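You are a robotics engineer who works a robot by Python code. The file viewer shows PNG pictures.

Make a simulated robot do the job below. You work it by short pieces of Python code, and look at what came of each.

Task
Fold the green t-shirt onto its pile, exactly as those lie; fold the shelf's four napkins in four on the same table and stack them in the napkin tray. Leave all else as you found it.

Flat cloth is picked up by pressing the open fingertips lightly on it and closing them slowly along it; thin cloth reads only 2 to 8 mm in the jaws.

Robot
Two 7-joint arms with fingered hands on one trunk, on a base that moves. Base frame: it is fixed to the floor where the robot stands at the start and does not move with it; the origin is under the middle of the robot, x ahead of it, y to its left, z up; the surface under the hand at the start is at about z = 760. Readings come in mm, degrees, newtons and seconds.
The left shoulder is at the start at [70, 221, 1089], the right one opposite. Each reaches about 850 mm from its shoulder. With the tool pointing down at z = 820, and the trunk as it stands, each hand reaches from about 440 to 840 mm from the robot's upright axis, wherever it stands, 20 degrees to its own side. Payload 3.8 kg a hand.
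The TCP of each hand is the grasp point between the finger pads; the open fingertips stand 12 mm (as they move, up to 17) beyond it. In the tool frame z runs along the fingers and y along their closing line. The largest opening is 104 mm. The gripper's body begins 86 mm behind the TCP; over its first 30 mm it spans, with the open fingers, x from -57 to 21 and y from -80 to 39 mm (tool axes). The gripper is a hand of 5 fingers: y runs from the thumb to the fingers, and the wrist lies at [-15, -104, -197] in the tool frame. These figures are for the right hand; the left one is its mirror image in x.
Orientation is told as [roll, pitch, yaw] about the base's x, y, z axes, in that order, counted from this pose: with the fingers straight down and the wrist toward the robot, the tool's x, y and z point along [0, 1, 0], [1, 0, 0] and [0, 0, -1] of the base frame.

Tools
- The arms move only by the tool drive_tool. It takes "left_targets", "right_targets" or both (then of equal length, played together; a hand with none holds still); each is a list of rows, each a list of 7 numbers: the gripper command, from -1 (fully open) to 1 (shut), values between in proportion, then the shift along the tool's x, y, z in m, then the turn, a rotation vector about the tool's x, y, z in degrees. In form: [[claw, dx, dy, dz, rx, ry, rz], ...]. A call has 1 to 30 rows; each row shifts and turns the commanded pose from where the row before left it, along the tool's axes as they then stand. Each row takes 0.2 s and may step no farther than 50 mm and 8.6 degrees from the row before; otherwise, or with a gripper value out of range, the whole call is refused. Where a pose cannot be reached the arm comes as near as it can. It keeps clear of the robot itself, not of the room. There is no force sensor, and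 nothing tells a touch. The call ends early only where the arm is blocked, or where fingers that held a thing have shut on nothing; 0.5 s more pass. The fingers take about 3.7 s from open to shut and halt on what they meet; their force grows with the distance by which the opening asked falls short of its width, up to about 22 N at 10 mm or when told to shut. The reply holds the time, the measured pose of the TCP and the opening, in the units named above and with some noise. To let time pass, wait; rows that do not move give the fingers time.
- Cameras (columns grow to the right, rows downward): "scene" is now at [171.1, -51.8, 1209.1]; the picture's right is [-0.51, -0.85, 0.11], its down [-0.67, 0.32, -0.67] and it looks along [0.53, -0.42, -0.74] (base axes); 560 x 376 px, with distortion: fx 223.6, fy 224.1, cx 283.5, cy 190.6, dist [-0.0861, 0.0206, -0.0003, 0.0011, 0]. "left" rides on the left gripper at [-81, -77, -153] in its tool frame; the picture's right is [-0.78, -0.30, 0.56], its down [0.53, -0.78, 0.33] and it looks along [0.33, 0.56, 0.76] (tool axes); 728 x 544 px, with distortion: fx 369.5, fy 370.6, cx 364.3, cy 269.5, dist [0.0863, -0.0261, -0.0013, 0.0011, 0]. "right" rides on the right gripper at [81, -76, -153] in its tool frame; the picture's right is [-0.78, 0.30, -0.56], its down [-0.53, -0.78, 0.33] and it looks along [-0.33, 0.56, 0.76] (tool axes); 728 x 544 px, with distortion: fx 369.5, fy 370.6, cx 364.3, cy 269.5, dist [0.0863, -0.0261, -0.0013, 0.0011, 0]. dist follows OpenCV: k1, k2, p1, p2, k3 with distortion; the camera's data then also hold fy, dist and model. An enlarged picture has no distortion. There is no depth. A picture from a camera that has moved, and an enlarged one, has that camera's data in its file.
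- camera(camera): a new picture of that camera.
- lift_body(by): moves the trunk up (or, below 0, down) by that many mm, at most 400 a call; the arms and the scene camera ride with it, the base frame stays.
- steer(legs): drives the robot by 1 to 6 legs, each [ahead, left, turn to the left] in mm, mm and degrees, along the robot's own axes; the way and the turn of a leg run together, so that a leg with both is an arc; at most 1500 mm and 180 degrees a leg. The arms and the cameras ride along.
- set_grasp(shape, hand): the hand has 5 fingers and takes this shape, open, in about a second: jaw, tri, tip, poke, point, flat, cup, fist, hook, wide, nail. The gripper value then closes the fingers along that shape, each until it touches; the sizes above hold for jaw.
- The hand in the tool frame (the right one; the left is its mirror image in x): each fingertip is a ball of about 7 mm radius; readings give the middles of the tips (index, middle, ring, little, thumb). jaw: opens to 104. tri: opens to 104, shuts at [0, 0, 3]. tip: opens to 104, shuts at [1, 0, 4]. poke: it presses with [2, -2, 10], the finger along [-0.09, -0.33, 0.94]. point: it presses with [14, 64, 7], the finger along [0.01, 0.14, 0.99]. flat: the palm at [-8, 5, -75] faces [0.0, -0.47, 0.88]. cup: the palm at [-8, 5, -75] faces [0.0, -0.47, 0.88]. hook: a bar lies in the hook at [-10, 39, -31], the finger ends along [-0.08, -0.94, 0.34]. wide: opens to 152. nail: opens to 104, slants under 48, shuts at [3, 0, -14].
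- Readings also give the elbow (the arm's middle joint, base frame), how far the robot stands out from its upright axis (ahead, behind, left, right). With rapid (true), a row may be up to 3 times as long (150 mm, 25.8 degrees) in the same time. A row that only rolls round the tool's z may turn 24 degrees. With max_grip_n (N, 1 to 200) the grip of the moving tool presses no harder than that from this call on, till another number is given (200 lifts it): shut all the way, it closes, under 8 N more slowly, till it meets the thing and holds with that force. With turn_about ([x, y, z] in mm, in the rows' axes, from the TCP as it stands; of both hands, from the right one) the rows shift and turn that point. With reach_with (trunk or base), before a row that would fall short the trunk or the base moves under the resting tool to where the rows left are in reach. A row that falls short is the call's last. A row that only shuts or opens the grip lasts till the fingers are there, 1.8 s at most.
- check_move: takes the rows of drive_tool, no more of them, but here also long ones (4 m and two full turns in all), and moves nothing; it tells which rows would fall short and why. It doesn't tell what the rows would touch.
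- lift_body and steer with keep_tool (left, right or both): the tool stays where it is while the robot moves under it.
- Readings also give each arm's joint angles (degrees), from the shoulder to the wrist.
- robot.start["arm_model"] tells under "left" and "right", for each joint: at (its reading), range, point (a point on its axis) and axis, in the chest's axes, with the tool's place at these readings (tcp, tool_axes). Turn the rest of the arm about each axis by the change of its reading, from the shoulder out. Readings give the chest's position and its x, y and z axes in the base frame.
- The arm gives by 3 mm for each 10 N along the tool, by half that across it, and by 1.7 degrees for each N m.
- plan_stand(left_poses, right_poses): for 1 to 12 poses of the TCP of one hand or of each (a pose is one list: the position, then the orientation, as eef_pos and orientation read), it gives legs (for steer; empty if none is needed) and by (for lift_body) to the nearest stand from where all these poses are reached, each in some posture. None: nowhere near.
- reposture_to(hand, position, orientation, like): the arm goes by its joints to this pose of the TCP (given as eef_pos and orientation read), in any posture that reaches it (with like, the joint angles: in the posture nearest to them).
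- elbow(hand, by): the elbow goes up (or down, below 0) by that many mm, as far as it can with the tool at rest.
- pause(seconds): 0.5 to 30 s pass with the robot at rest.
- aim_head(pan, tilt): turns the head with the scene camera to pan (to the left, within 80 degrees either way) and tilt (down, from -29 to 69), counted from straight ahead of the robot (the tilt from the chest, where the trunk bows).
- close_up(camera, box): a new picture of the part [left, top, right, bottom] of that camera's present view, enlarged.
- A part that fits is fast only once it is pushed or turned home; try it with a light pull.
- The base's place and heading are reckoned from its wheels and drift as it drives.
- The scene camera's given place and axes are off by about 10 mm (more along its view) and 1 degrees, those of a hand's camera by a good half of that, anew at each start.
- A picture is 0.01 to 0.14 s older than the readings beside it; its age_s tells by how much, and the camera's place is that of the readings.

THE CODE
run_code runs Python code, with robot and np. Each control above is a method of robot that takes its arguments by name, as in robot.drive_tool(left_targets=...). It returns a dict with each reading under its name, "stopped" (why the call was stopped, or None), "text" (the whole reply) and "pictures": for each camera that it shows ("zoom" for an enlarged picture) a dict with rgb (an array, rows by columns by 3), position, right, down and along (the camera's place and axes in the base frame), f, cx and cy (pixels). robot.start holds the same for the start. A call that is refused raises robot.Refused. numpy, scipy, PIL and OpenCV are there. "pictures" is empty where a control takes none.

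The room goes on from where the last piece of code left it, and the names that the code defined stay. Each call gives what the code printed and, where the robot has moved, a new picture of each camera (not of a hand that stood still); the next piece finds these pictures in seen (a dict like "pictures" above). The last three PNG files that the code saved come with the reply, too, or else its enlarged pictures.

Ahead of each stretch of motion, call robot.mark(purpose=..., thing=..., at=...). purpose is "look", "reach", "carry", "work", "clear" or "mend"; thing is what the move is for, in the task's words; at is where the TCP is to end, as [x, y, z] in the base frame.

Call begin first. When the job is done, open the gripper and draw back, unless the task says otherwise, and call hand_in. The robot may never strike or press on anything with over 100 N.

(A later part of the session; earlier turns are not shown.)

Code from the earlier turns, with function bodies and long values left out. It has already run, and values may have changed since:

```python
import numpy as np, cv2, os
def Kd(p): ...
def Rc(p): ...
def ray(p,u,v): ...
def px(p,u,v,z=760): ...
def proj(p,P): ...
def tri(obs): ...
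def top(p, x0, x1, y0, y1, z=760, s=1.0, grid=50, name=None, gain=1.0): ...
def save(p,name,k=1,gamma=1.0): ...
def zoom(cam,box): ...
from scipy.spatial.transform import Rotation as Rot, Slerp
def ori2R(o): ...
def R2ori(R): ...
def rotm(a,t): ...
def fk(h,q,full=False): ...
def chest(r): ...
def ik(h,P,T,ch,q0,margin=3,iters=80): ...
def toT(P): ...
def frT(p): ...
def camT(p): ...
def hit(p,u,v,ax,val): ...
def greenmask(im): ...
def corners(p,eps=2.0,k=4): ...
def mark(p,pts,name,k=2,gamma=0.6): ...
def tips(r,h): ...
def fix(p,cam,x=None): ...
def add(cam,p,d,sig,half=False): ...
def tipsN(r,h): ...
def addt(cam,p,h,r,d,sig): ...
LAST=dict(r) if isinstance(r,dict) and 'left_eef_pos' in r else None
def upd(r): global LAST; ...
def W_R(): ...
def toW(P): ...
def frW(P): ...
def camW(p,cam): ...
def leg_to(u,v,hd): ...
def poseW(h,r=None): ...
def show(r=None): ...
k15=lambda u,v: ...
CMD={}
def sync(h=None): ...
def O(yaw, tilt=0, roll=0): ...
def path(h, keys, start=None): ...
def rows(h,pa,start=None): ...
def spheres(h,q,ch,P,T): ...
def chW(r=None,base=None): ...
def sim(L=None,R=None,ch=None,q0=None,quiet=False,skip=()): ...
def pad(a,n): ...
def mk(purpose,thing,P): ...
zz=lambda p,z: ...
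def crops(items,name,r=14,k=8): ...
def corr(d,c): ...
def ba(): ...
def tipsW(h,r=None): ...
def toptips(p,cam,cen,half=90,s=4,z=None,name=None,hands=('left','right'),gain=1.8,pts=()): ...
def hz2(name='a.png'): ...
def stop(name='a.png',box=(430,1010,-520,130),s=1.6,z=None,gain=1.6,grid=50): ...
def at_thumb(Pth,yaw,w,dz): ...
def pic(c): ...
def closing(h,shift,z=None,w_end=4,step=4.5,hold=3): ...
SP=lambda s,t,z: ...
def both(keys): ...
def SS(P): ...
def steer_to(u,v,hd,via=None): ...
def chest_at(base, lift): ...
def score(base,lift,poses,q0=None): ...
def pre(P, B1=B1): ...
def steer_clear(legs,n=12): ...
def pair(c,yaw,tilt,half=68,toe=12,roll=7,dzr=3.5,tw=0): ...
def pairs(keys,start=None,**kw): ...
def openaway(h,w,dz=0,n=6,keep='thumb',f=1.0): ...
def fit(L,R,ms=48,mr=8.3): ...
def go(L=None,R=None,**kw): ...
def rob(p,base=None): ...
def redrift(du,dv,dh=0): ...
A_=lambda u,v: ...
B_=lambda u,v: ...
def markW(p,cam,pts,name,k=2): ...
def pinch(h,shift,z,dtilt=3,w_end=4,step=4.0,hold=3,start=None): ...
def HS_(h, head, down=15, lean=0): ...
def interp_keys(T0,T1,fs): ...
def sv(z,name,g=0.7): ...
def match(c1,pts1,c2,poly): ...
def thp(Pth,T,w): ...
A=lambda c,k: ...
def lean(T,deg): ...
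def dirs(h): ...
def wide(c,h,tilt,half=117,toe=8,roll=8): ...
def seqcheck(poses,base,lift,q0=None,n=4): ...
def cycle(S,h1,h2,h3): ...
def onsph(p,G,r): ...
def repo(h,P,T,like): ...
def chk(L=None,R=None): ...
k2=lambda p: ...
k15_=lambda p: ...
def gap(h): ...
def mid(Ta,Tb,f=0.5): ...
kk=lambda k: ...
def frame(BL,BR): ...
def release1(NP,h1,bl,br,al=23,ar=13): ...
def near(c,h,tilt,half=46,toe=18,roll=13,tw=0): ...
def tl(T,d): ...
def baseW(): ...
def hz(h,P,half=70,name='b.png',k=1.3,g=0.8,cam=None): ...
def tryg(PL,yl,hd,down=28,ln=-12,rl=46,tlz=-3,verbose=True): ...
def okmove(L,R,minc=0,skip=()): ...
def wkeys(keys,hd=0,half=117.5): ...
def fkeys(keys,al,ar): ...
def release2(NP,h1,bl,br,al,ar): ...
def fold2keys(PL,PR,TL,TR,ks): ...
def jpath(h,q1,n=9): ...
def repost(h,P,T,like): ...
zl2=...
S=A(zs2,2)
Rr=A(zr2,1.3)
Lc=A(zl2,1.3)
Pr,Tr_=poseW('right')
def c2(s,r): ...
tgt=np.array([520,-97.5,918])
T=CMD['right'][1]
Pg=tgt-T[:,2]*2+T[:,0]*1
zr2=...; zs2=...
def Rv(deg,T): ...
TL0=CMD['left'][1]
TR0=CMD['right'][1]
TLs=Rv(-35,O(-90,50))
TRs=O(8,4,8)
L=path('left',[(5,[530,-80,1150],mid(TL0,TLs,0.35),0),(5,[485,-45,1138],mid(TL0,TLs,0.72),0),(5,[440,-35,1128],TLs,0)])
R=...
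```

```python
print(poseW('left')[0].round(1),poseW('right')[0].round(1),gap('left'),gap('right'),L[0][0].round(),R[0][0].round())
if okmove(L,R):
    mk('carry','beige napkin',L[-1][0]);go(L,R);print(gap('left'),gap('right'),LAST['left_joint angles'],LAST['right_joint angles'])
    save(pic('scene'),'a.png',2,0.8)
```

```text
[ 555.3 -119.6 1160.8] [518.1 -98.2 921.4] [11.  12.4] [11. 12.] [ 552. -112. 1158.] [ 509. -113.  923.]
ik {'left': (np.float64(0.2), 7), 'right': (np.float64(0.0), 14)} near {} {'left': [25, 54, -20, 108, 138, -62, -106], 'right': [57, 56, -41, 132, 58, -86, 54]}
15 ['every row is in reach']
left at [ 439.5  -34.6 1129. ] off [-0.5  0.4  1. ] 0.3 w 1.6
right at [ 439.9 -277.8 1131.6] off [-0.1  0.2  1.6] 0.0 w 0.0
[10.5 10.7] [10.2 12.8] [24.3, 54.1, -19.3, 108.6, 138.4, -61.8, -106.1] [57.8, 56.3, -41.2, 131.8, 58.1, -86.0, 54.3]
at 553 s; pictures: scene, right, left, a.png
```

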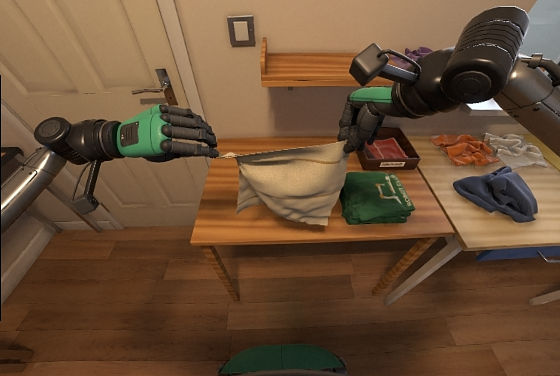

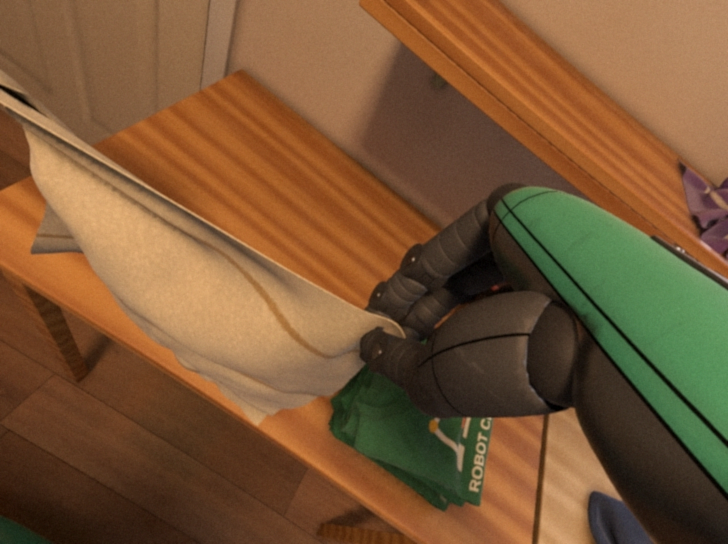

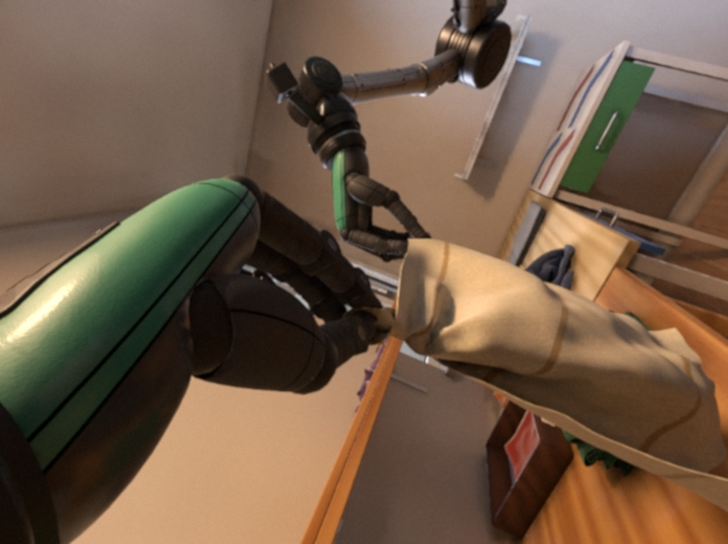

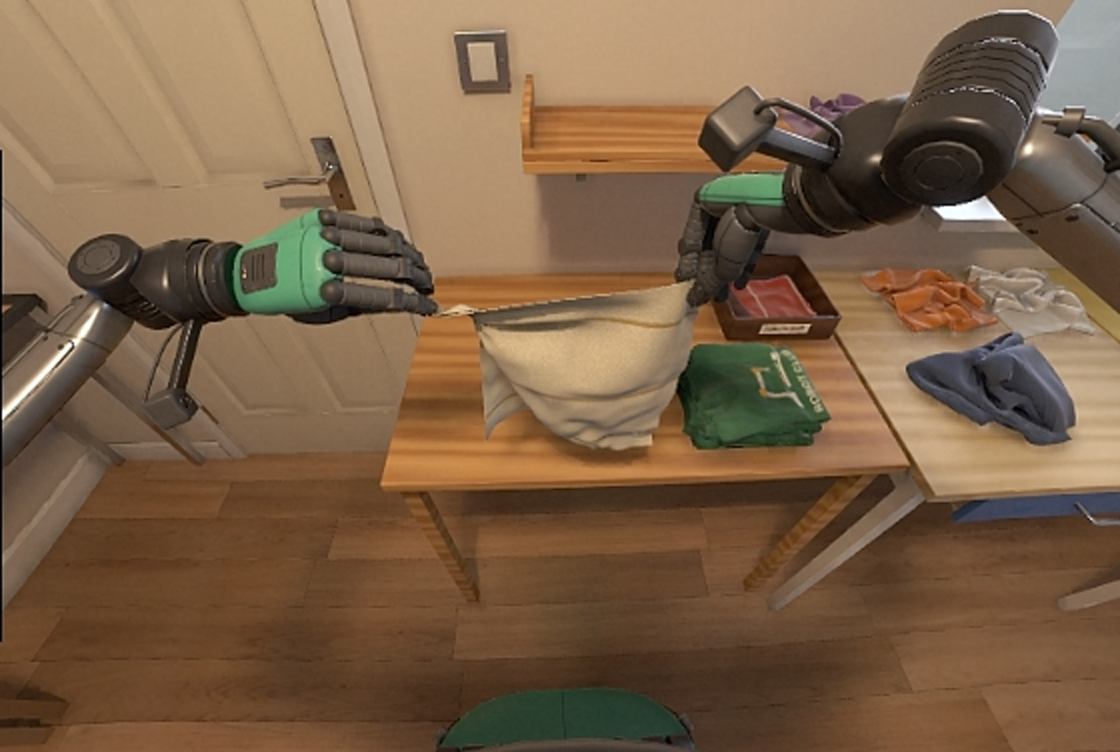

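```python
z=zoom('scene',[200,135,290,195]);save(z,'a.png',2,0.8);zs2=camW(z,'scene')
z=zoom('left',[330,220,530,400]);save(z,'b.png',1.4,0.8);zl2=camW(z,'left')
z=zoom('right',[0,60,200,280]);save(z,'c.png',1.4,0.8);zr2=camW(z,'right')
print(zl2['position'].round(),zr2['position'].round(),zs2['position'].round())
```

```text
[ 359.  129. 1113.] [ 350. -232. 1278.] [ 126. -143. 1378.]
at 555 s; pictures: a.png, b.png, c.png
```

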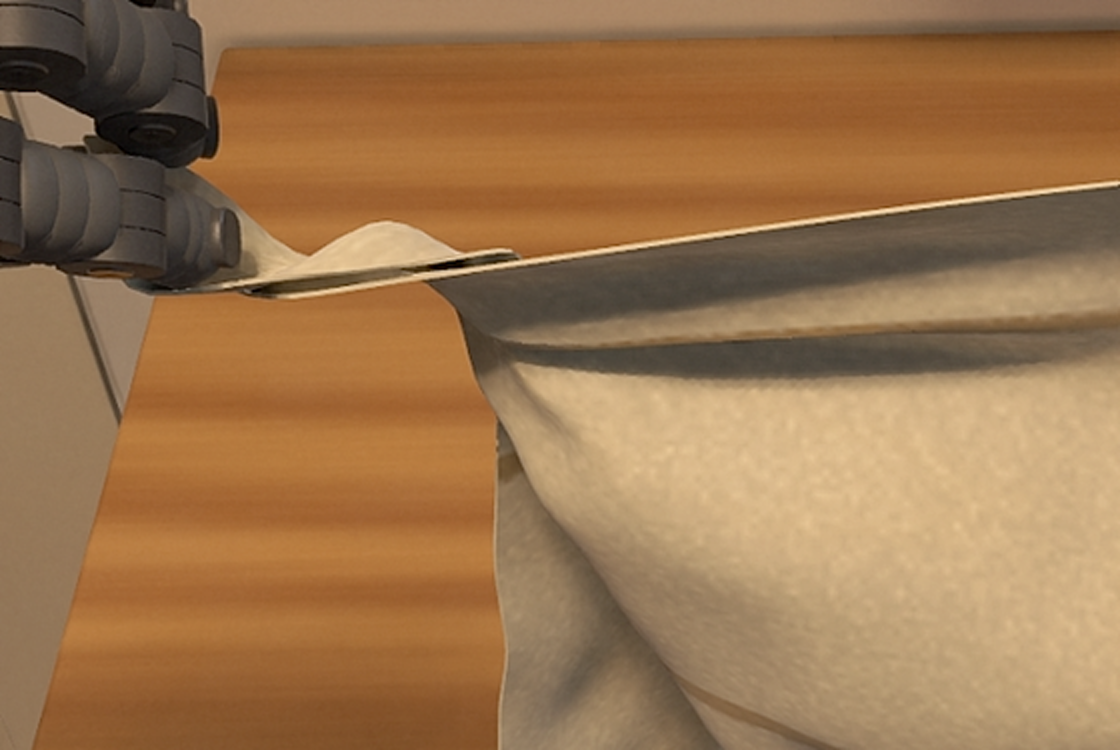

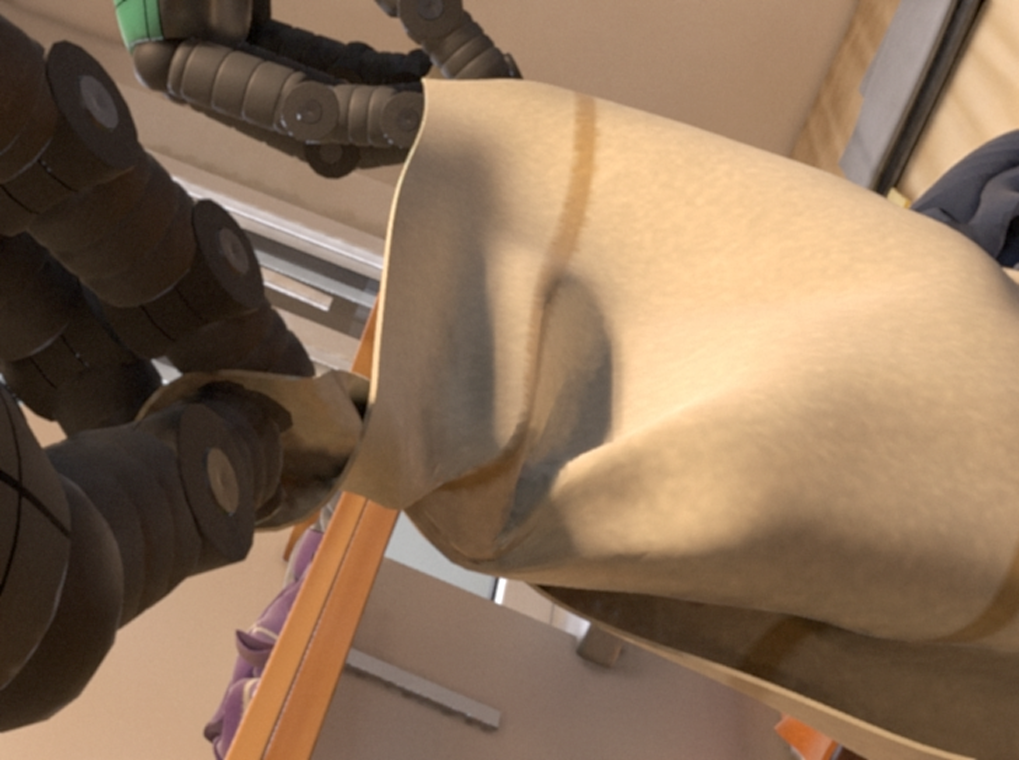

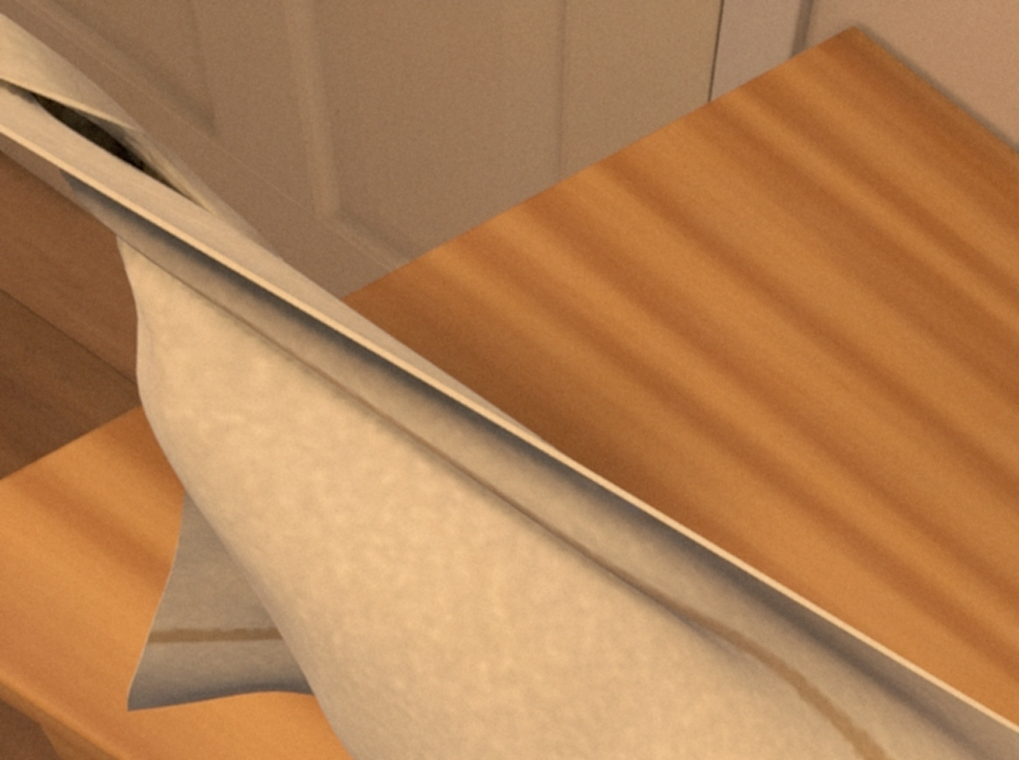

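```python
TL0=CMD['left'][1];TR0=CMD['right'][1]
def unw(ye,te):
    L=path('left',[(5,[438,-45,1105],O(-70,25,15),0),(5,[436,-52,1085],O(-30,5,5),0),(5,[434,-54,1068],O(10,-8,0),0),(5,[432,-52,1056],O(48,-18,0),0),(5,[430,-46,1050],O(ye,te,0),0)])
    R=path('right',[(5,[438,-272,1108],TR0,0),(10,[434,-272,1070],TR0,0),(10,[430,-274,1052],O(8,6,8),0)])
    return L,R
for ye,te in ((85,-28),(85,-40)):
    L,R=unw(ye,te);okmove(L,R)
q1=sim(*fit(L,R),quiet=True)[0]
for lift in (15,80,155):
  for base in ((8,-137,0),(40,-137,0)):
    poses=[((np.array(p,float),O(88,t)),(np.array([p[0],p[1]-240,p[2]]),O(8,t2,8))) for p,t,t2 in (([430,-45,930],-30,6),([540,-45,885],-30,12),([690,-45,868],-22,18),([600,-45,850],-22,24),([520,-45,778],-22,31))]
    print(lift,base,[x[:2] for x in score(base,lift,poses,q0=q1)])
```

```text
ik {'left': (np.float64(0.3), 24), 'right': (np.float64(0.0), 39)} near {} {'left': [76, 39, -69, 111, 78, -112, 153], 'right': [46, 61, -46, 136, 45, -74, 58]}
40 ['every row is in reach']
ik {'left': (np.float64(0.3), 24), 'right': (np.float64(0.0), 44)} near {} {'left': [69, 45, -61, 113, 80, -104, 148], 'right': [46, 61, -46, 136, 45, -74, 58]}
45 ['every row is in reach']
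15 (8, -137, 0) [(0, 119), (34, 136), (0, 93), (0, 125), (0, 22), (0, 92), (0, 72), (0, 115), (0, 93), (0, 124)]
15 (40, -137, 0) [(8, 125), (56, 136), (0, 101), (0, 132), (0, 48), (0, 100), (0, 83), (0, 122), (0, 101), (0, 129)]
80 (8, -137, 0) [(0, 115), (17, 136), (0, 86), (0, 117), (15, 10), (0, 81), (41, 10), (0, 104), (79, 10), (0, 110)]
80 (40, -137, 0) [(0, 122), (40, 136), (0, 95), (0, 124), (0, 30), (0, 90), (0, 73), (0, 111), (0, 90), (0, 115)]
155 (8, -137, 0) [(0, 111), (0, 133), (0, 80), (0, 108), (42, 20), (0, 69), (0, 50), (0, 92), (0, 69), (0, 94)]
155 (40, -137, 0) [(0, 118), (14, 136), (0, 89), (0, 115), (8, 13), (0, 79), (0, 64), (0, 99), (0, 78), (0, 99)]
at 555 s; pictures: scene
```

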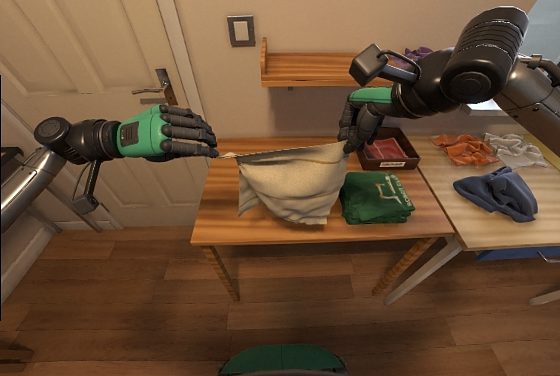

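```python
L=path('left',[(6,[438,-45,1105],O(-70,25,15),0),(6,[436,-52,1085],O(-32,5,5),0),(6,[434,-54,1068],O(8,-10,0),0),(6,[432,-52,1056],O(46,-22,0),0),(6,[430,-46,1050],O(84,-34,0),0)])
R=path('right',[(6,[438,-272,1108],TR0,0),(12,[434,-272,1070],TR0,0),(12,[432,-274,1052],O(8,4,8),0)])
if okmove(L,R):
    mk('mend','beige napkin',L[-1][0]);go(L,R);print(gap('left'),gap('right'),LAST['left_joint angles'],LAST['right_joint angles'])
    zs2=hz('scene',[432,-150,960],110,'a.png',k=2,g=0.8);zl2=hz('left',poseW('left')[0],130,'b.png',k=1.3,g=0.7)
```

```text
ik {'left': (np.float64(0.2), 2), 'right': (np.float64(0.1), 0)} near {} {'left': [69, 41, -61, 112, 76, -111, 149], 'right': [47, 60, -47, 134, 47, -76, 57]}
30 ['every row is in reach']
left at [ 429.6  -45.  1050.7] off [-0.4  1.   0.7] 0.3 w 1.2
right at [ 431.8 -274.1 1052.8] off [-0.2 -0.1  0.8] 0.1 w 0.0
[11.4 11.9] [10.2 12.8] [83.5, 45.1, -77.2, 111.9, 84.8, -101.1, 150.6] [46.8, 59.8, -46.1, 134.5, 46.8, -76.2, 57.0]
at 562 s; pictures: scene, right, left, a.png, b.png
```

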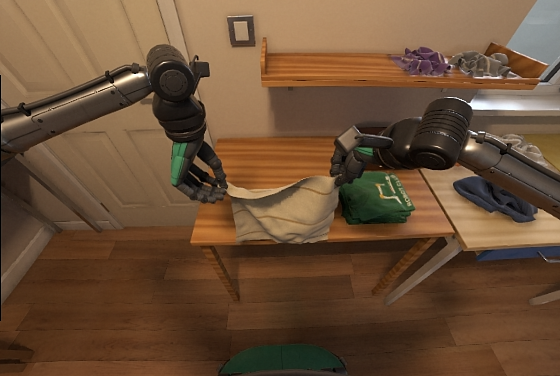

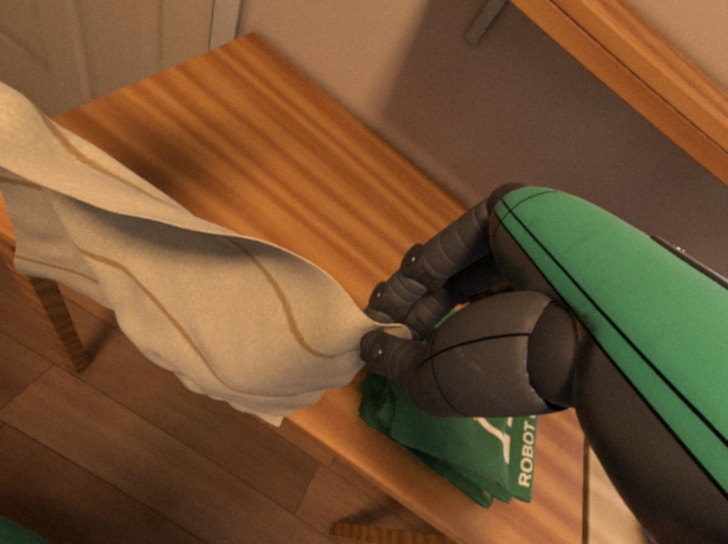

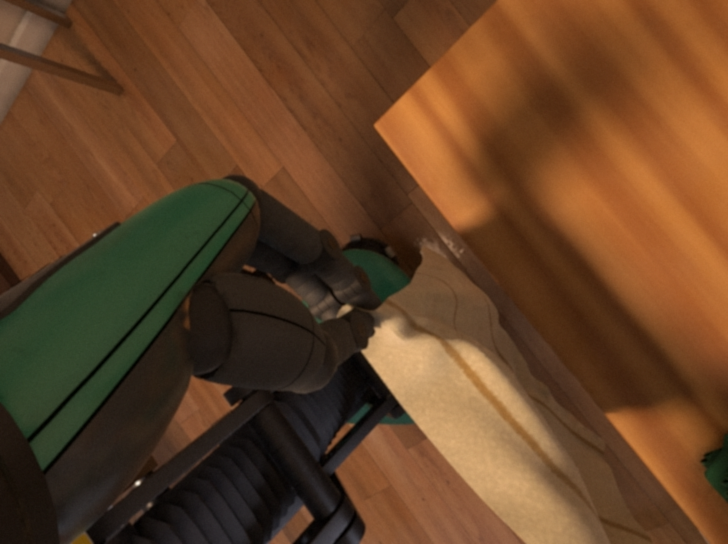

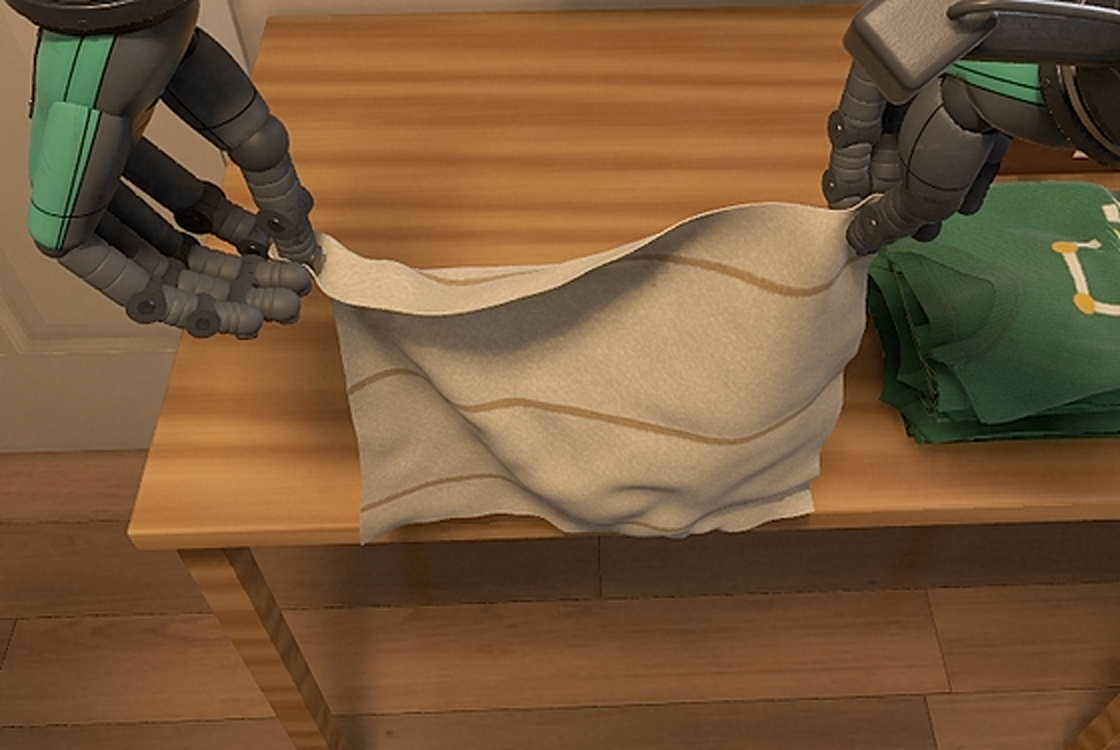

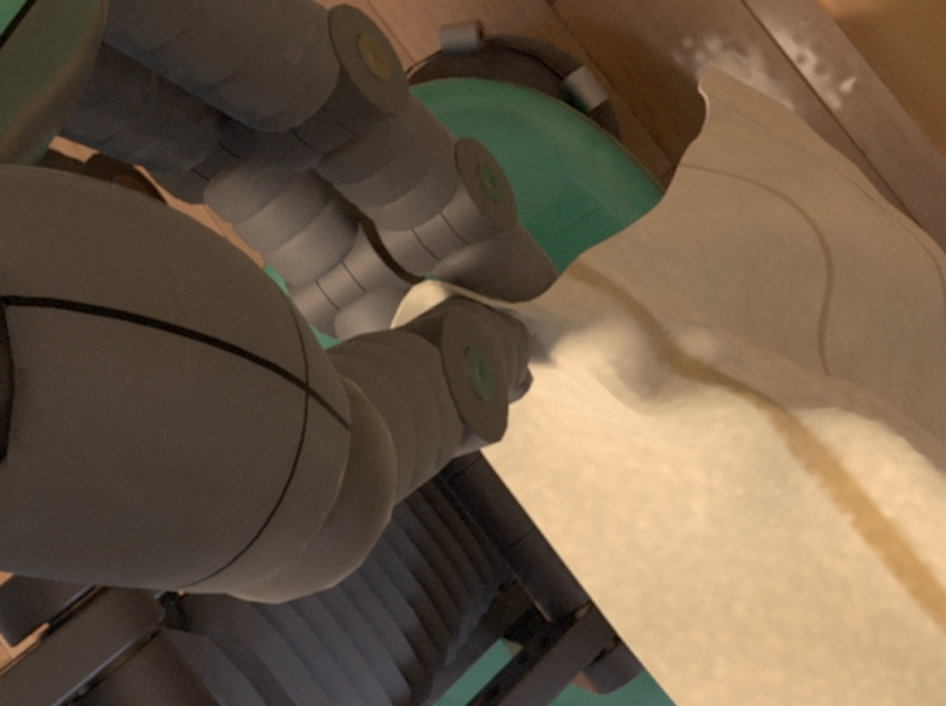

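```python
S=A(zs2,2);cl=camW(pic('left'),'left');cr=camW(pic('right'),'right');cs=camW(pic('scene'),'scene')
print('bottom',tri([S(362,544),(cr,16,272)]),tri([S(814,513),(cr,279,426)]),'table',px(cs,191,241,759.5).round(),px(cl,375,125,759.5).round(),px(cl,728,513,759.5).round())
TLh=O(86,-32);TRh=O(8,4,8)
L=path('left',[(3,[430,-36,1020],TLh,0),(2,[436,-34,1000],TLh,0),(2,[458,-34,1000],TLh,0)])
R=path('right',[(3,[432,-279,1022],TRh,0),(2,[438,-280,1002],TRh,0),(2,[460,-280,1002],TRh,0)])
if okmove(L,R):
    mk('work','beige napkin',[458,-34,862]);go(L,R)
    upd(robot.lift_body(by=-138));sync()
    for h in CMD: CMD[h][2]=0.
    print(poseW('left')[0].round(1),poseW('right')[0].round(1),gap('left'),gap('right'),LAST['left_joint angles'],LAST['right_joint angles'])
    save(pic('scene'),'a.png',2,0.8)
```

```text
bottom (array([434.9, -29.1, 804.5]), [3.6, 3.6]) (array([ 445.8, -298.4,  784.1]), [0.2, 0.2]) table [476. 120. 760.] [474. 124. 760.] [ 493. -436.  760.]
ik {'left': (np.float64(0.3), 6), 'right': (np.float64(0.3), 6)} near {} {'left': [80, 43, -81, 106, 79, -97, 148], 'right': [43, 58, -50, 127, 41, -69, 54]}
7 ['every row is in reach']
left at [ 457.8  -33.9 1000.4] off [-0.2  0.1  0.4] 0.2 w 1.2
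right at [ 459.9 -279.4 1003.3] off [-0.1  0.6  1.3] 0.0 w 0.0
[457.5 -33.7 864.6] [ 459.  -279.7  866.3] [11.4 11.9] [10.2 12.8] [63.2, 39.8, -52.6, 115.3, 65.2, -115.0, 148.1] [32.9, 53.2, -31.5, 136.0, 36.9, -77.5, 49.7]
at 567 s; pictures: scene, right, left, a.png
```

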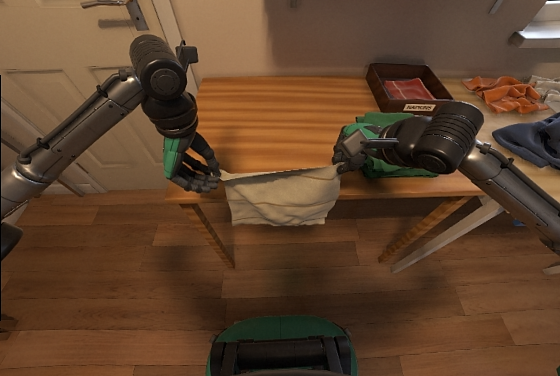

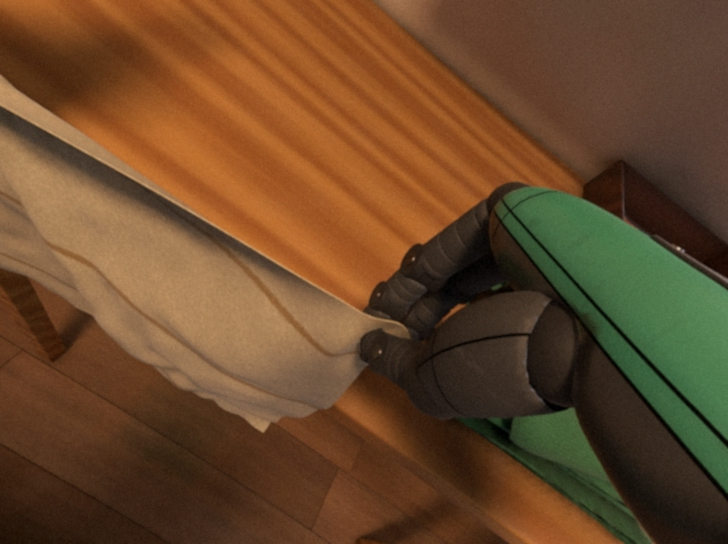

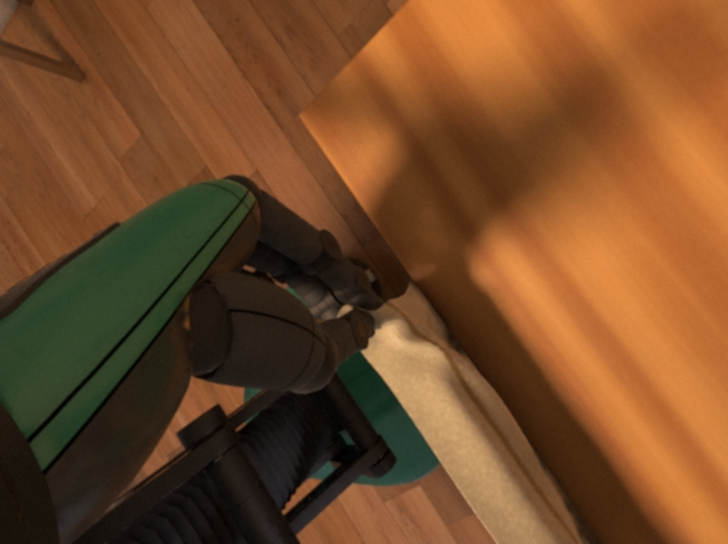

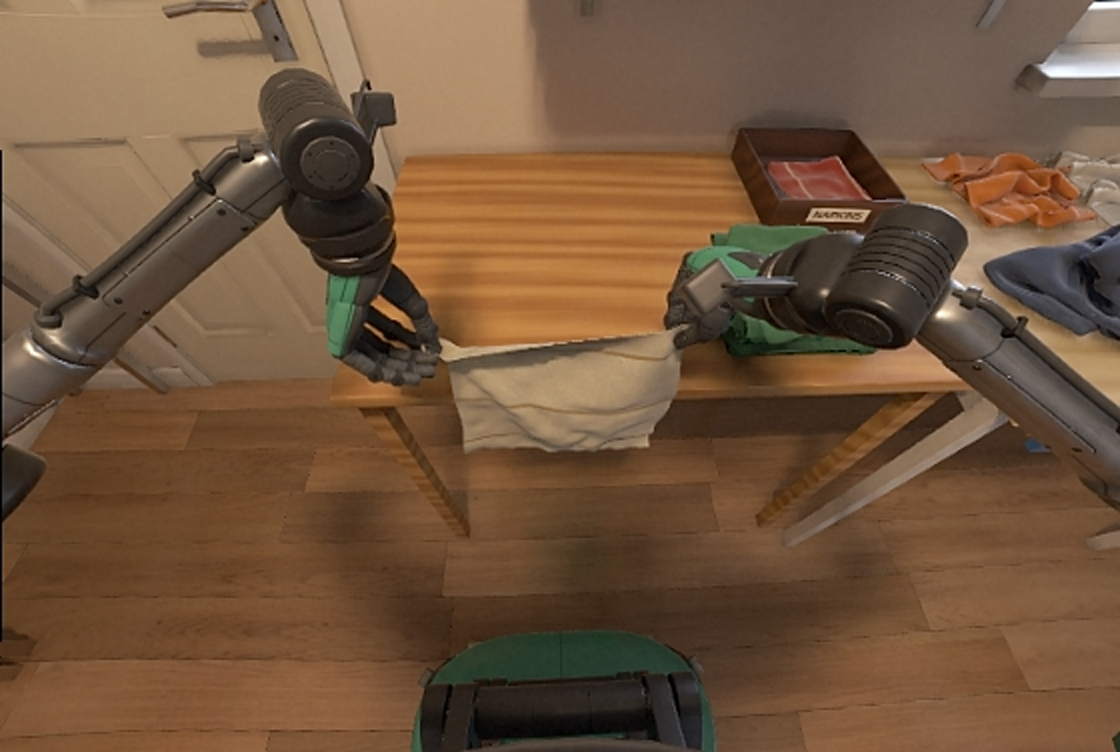

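```python
redrift(-18,-5)
for h in CMD: CMD[h][2]=0.
L=path('left',[(4,[515,-38,866],O(86,-28),0),(4,[595,-38,876],O(86,-22),0),(4,[668,-38,888],O(84,-16),0)])
R=path('right',[(4,[515,-284,868],O(8,11,8),0),(4,[595,-284,878],O(8,16,8),0),(4,[668,-284,890],O(8,18,8),0)])
if okmove(L,R):
    mk('work','beige napkin',L[-1][0]);go(L,R);print(gap('left'),gap('right'),LAST['left_joint angles'])
    cs=stop('a.png',box=(430,790,-350,50),s=2.4,z=761,gain=1.5)
```

```text
ik {'left': (np.float64(0.1), 10), 'right': (np.float64(0.0), 11)} near {('left', 'shelf'): (20, 11, 'hand10'), ('left', 'sideL'): (20, 11, 'hand10'), ('left', 'lip'): (20, 11, 'hand10')} {'left': [95, 1, -73, 30, 53, -102, 110], 'right': [56, 32, -38, 92, 33, -57, 30]}
12 ['every row is in reach']
left at [668.5 -38.  885.8] off [ 0.5  0.  -2.2] 0.2 w 1.2
right at [ 668.3 -282.6  888.3] off [ 0.3  1.4 -1.7] 0.2 w 0.0
[10.9 12.2] [10.2 12.8] [97.5, 1.5, -80.4, 30.0, 60.7, -100.0, 110.9]
at 570 s; pictures: scene, right, left, a.png
```

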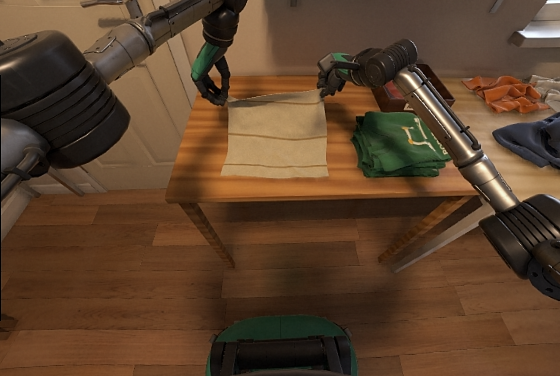

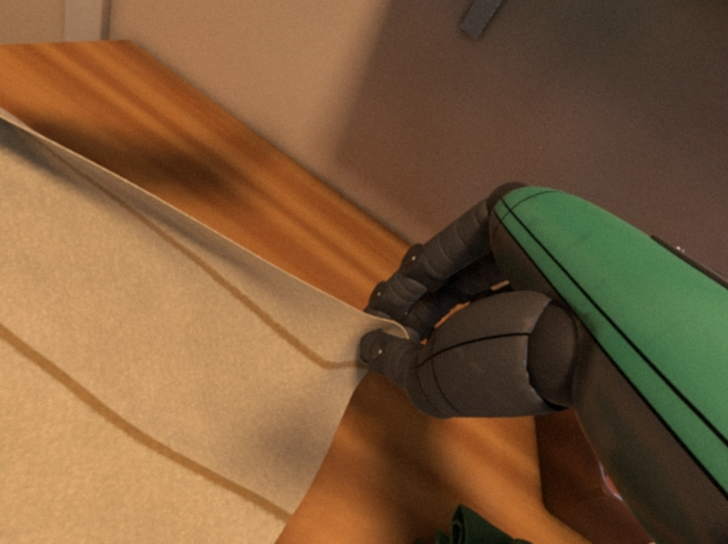

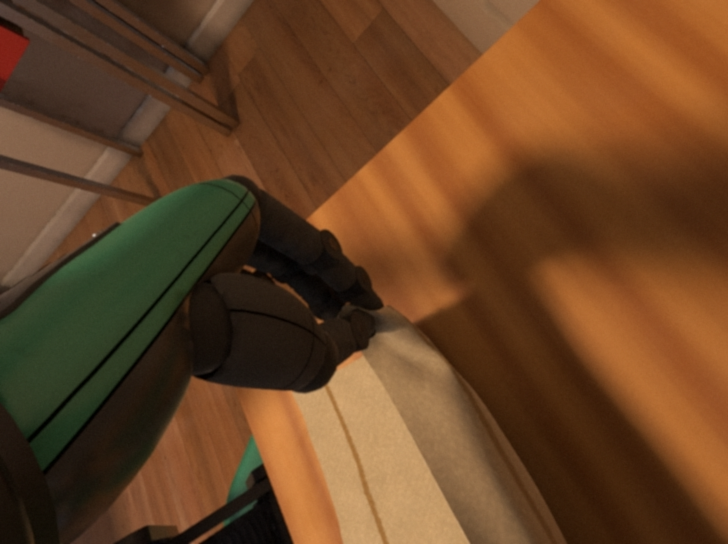

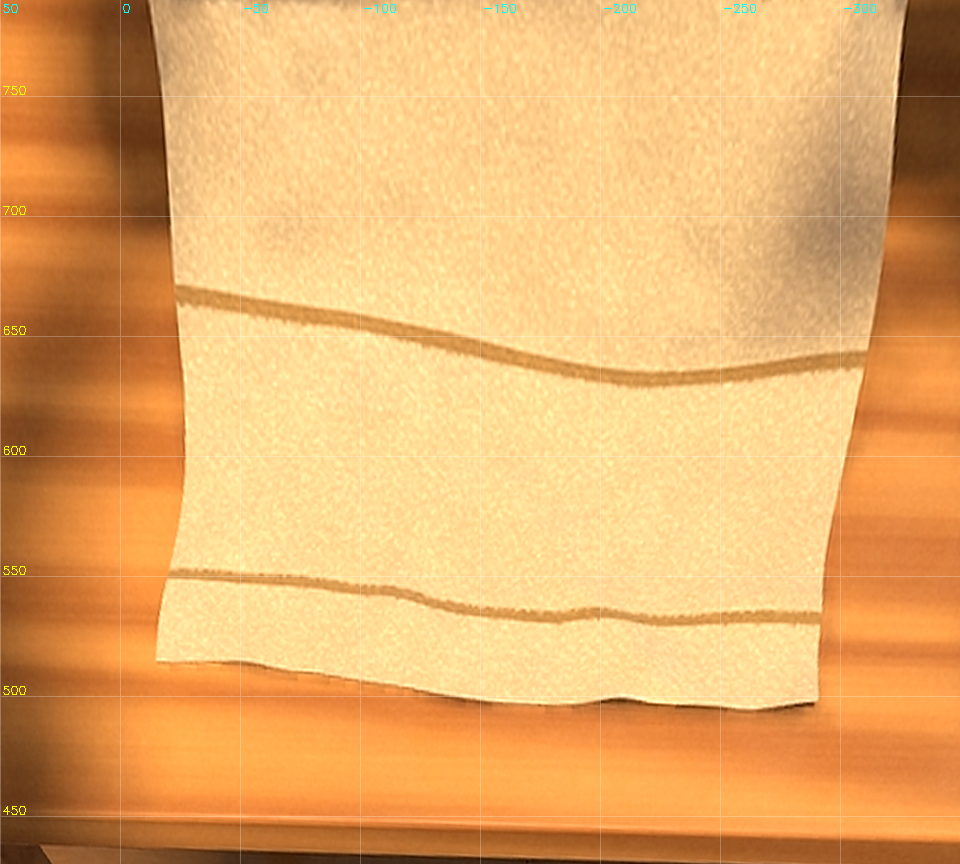

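```python
NP,e1,e2,h1,W=frame([514,-15],[497,-290]);print(h1,W)
bl,br=18,262
kl=[];kr=[]
for n,da,z,t,tlf in [(2,122,880,20,-16),(2,96,860,23,-15),(2,64,831,27,-14),(2,34,801,30,-13),(2,12,784,31,-12),(2,0,778,31,-12)]:
    kl.append((n,NP(12+da,bl,z),O(h1+88,tlf,0),0));kr.append((n,NP(17+da,br,z+2.5),O(h1+8,t,8),0))
L=path('left',kl);R=path('right',kr)
if okmove(L,R,skip=('table',)):
    mk('work','beige napkin',L[-1][0]);go(L,R);print(gap('left'),gap('right'),LAST['left_joint angles'])
    cs=stop('a.png',box=(440,700,-340,30),s=2.6,z=763,gain=1.5)
    zl2=hz('left',poseW('left')[0],130,'b.png',k=1.2,g=0.7);zr2=hz('right',poseW('right')[0],110,'c.png',k=1.2,g=0.7)
```

```text
-3.5374194299875135 275.5249534978638
ik {'left': (np.float64(0.2), 9), 'right': (np.float64(0.1), 10)} near {('left', 'shelf'): (21, 0, 'hand10'), ('left', 'sideL'): (23, 0, 'hand10'), ('left', 'lip'): (21, 0, 'hand10'), ('right', 'pile'): (33, 11, 'hand3')} {'left': [81, 26, -84, 86, 58, -107, 143], 'right': [12, 41, -32, 121, -12, -41, 58]}
12 ['every row is in reach']
left at [524.8 -33.6 775.6] off [-0.   0.1 -2.4] 0.5 w 1.2
right at [ 515.6 -277.7  779.1] off [ 0.8 -0.2 -1.4] 0.3 w 0.0
[10.7 13.3] [11.4 13.2] [82.4, 26.2, -85.7, 85.7, 59.4, -105.9, 143.5]
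at 573 s; pictures: scene, right, left, a.png, b.png, c.png
```

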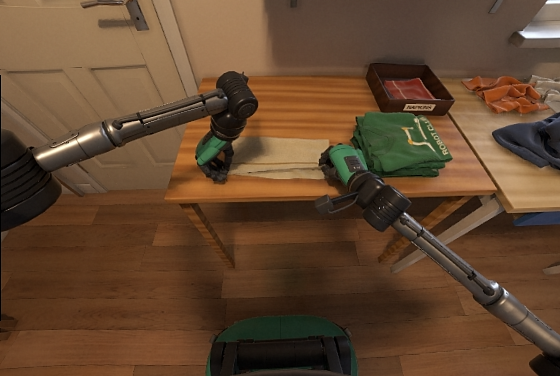

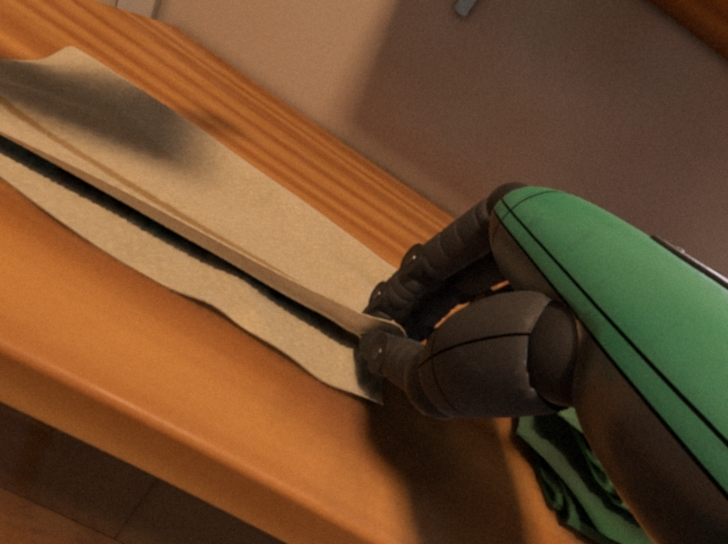

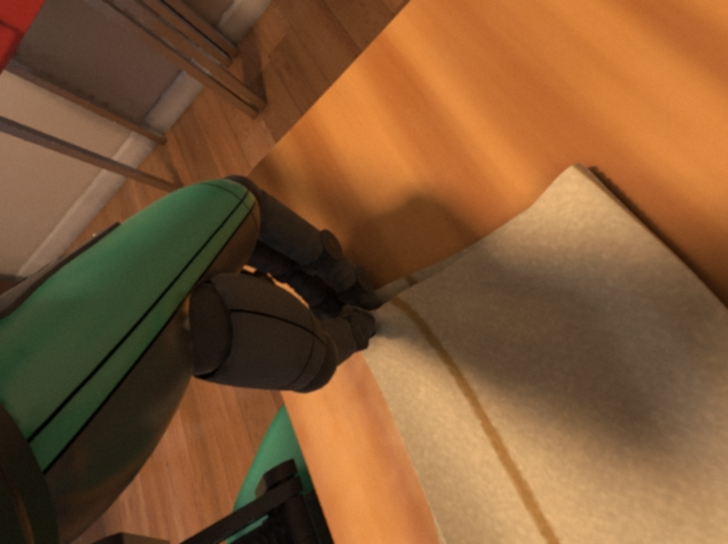

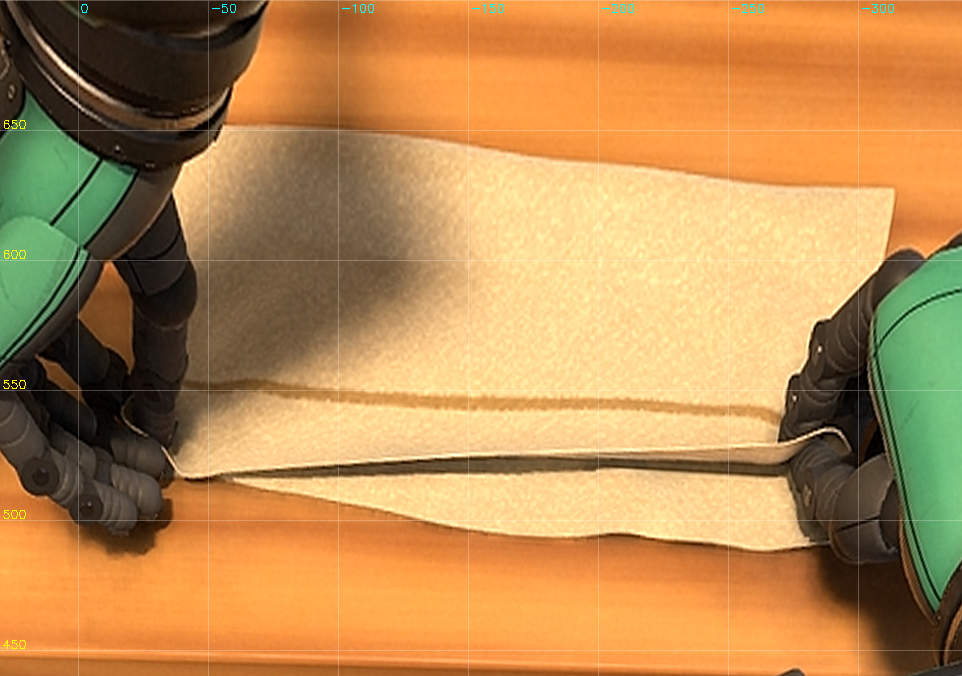

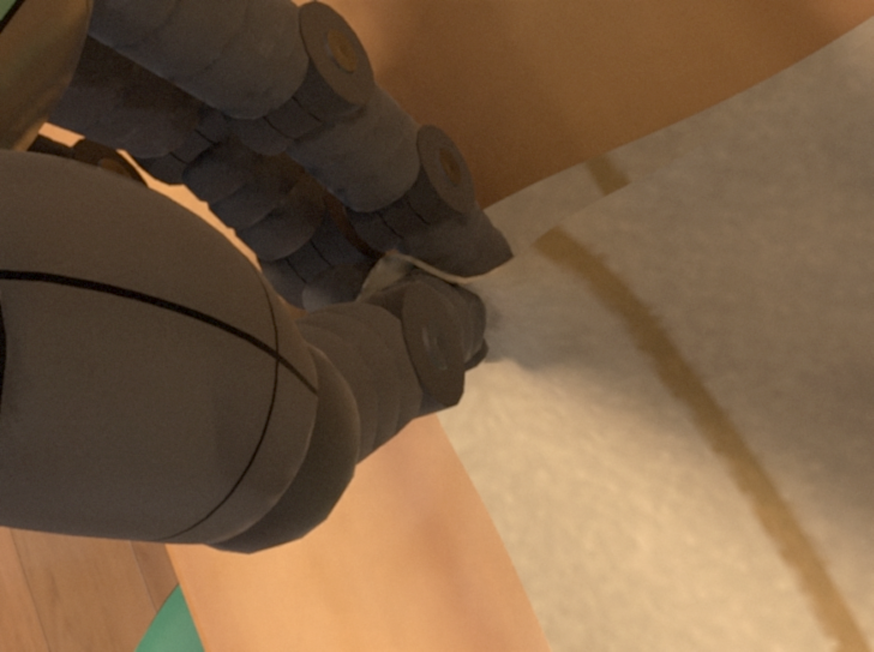

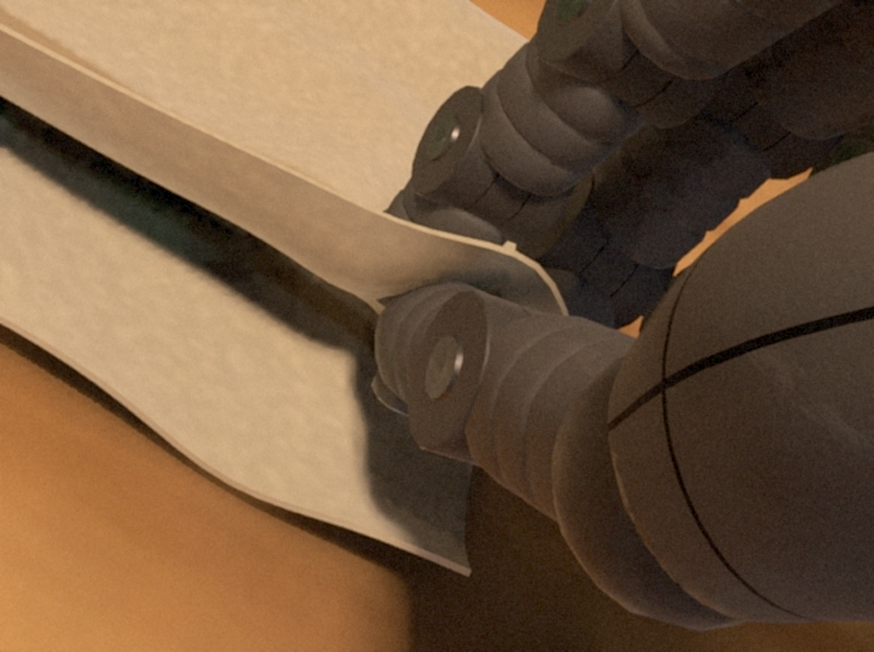

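```python
TLc=CMD['left'][1]
L=path('left',[(2,NP(10,15,777.5),TLc,0),(3,NP(10,5,777.5),TLc,20),(3,NP(10,-18,779),TLc,24),(2,NP(10,-26,812),O(h1+76,-10),28),(7,NP(5,-10,850),O(h1+20,0),32),(8,NP(-5,35,848),O(h1-45,5),36)])
R=path('right',[(2,NP(8,br,780),None,0),(3,NP(0,br,782.5),O(h1+7,17,4),20),(3,NP(-34,br,784),O(h1+8,10,5),26),(2,NP(-38,br-2,820),O(h1+19,8,4),30),(6,NP(45,br-22,858),O(h1+52,5,2),36)])
if okmove(L,R,skip=('table',)):
    mk('clear','beige napkin',L[-1][0]);go(L,R);print(LAST['left_joint angles'])
    cs=stop('a.png',box=(440,700,-340,30),s=2.6,z=763,gain=1.5)
```

```text
ik {'left': (np.float64(0.1), 5), 'right': (np.float64(0.1), 0)} near {('right', 'pile'): (33, 1, 'hand3')} {'left': [96, 58, -97, 114, 74, -39, 14], 'right': [52, 39, -38, 102, 65, -69, -10]}
25 ['every row is in reach']
left at [507.4 -48.9 846.2] off [ 0.6  0.7 -1.8] 0.3 w 35.0
right at [ 545.3 -257.   856.4] off [ 1.2  0.3 -1.6] 0.4 w 35.6
[94.7, 58.1, -95.9, 113.5, 73.8, -40.2, 13.1]
at 578 s; pictures: scene, right, left, a.png
```

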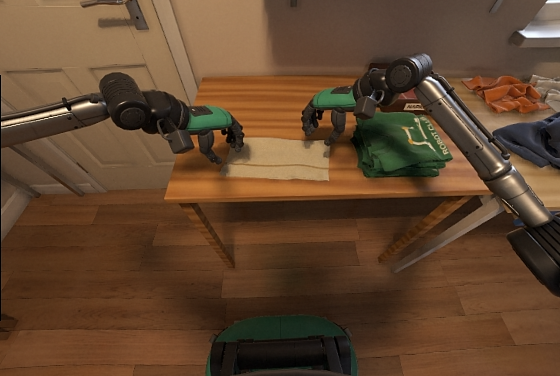

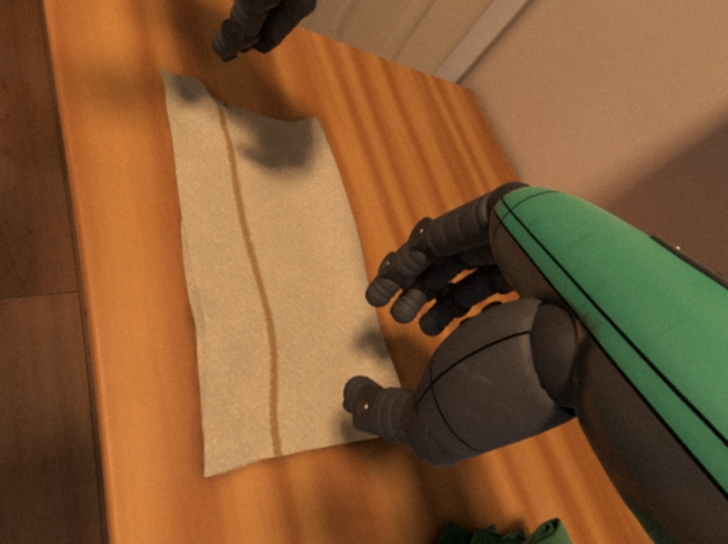

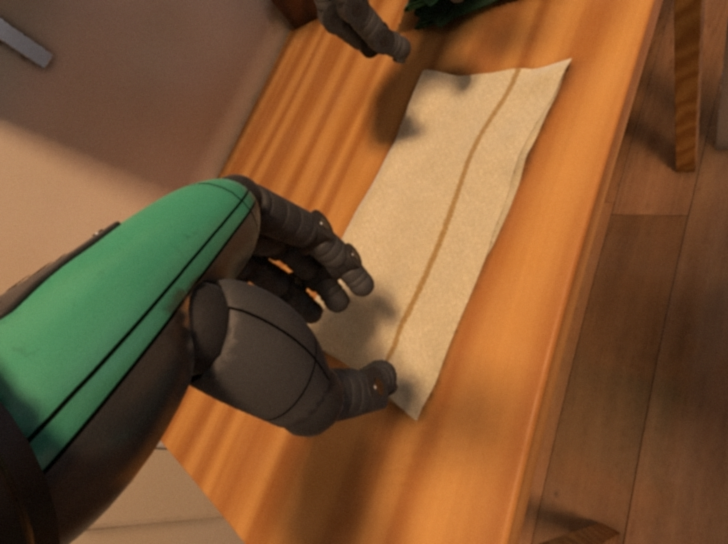

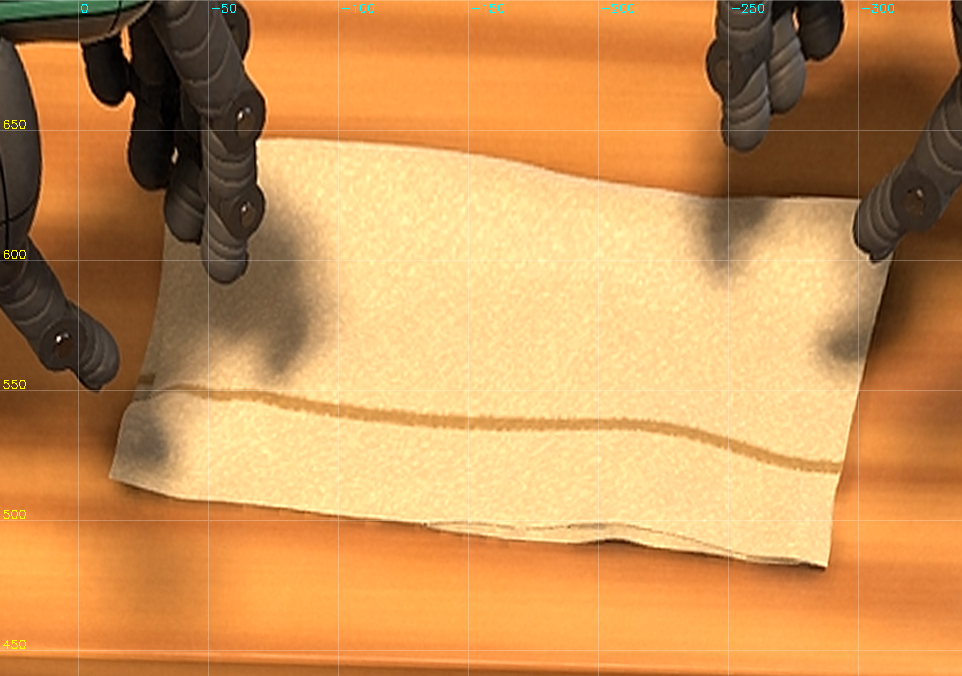

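```python
import inspect
print(baseW(), [ (h,poseW(h)[0].round(1), CMD[h][0].round(1), CMD[h][2]) for h in CMD])
cs=stop('a.png',box=(430,760,-400,60),s=2.2)
p=pic('scene');save(p,'b.png',2,0.9)
```

```text
[ -10.37140094 -142.55646494   -1.1       ] [('left', array([507.4, -48.9, 846.2]), array([506.9, -49.6, 848. ]), np.float64(36.0)), ('right', array([ 545.3, -257. ,  856.4]), array([ 544.1, -257.3,  858. ]), np.float64(36.0))]
at 578 s; pictures: a.png, b.png
```

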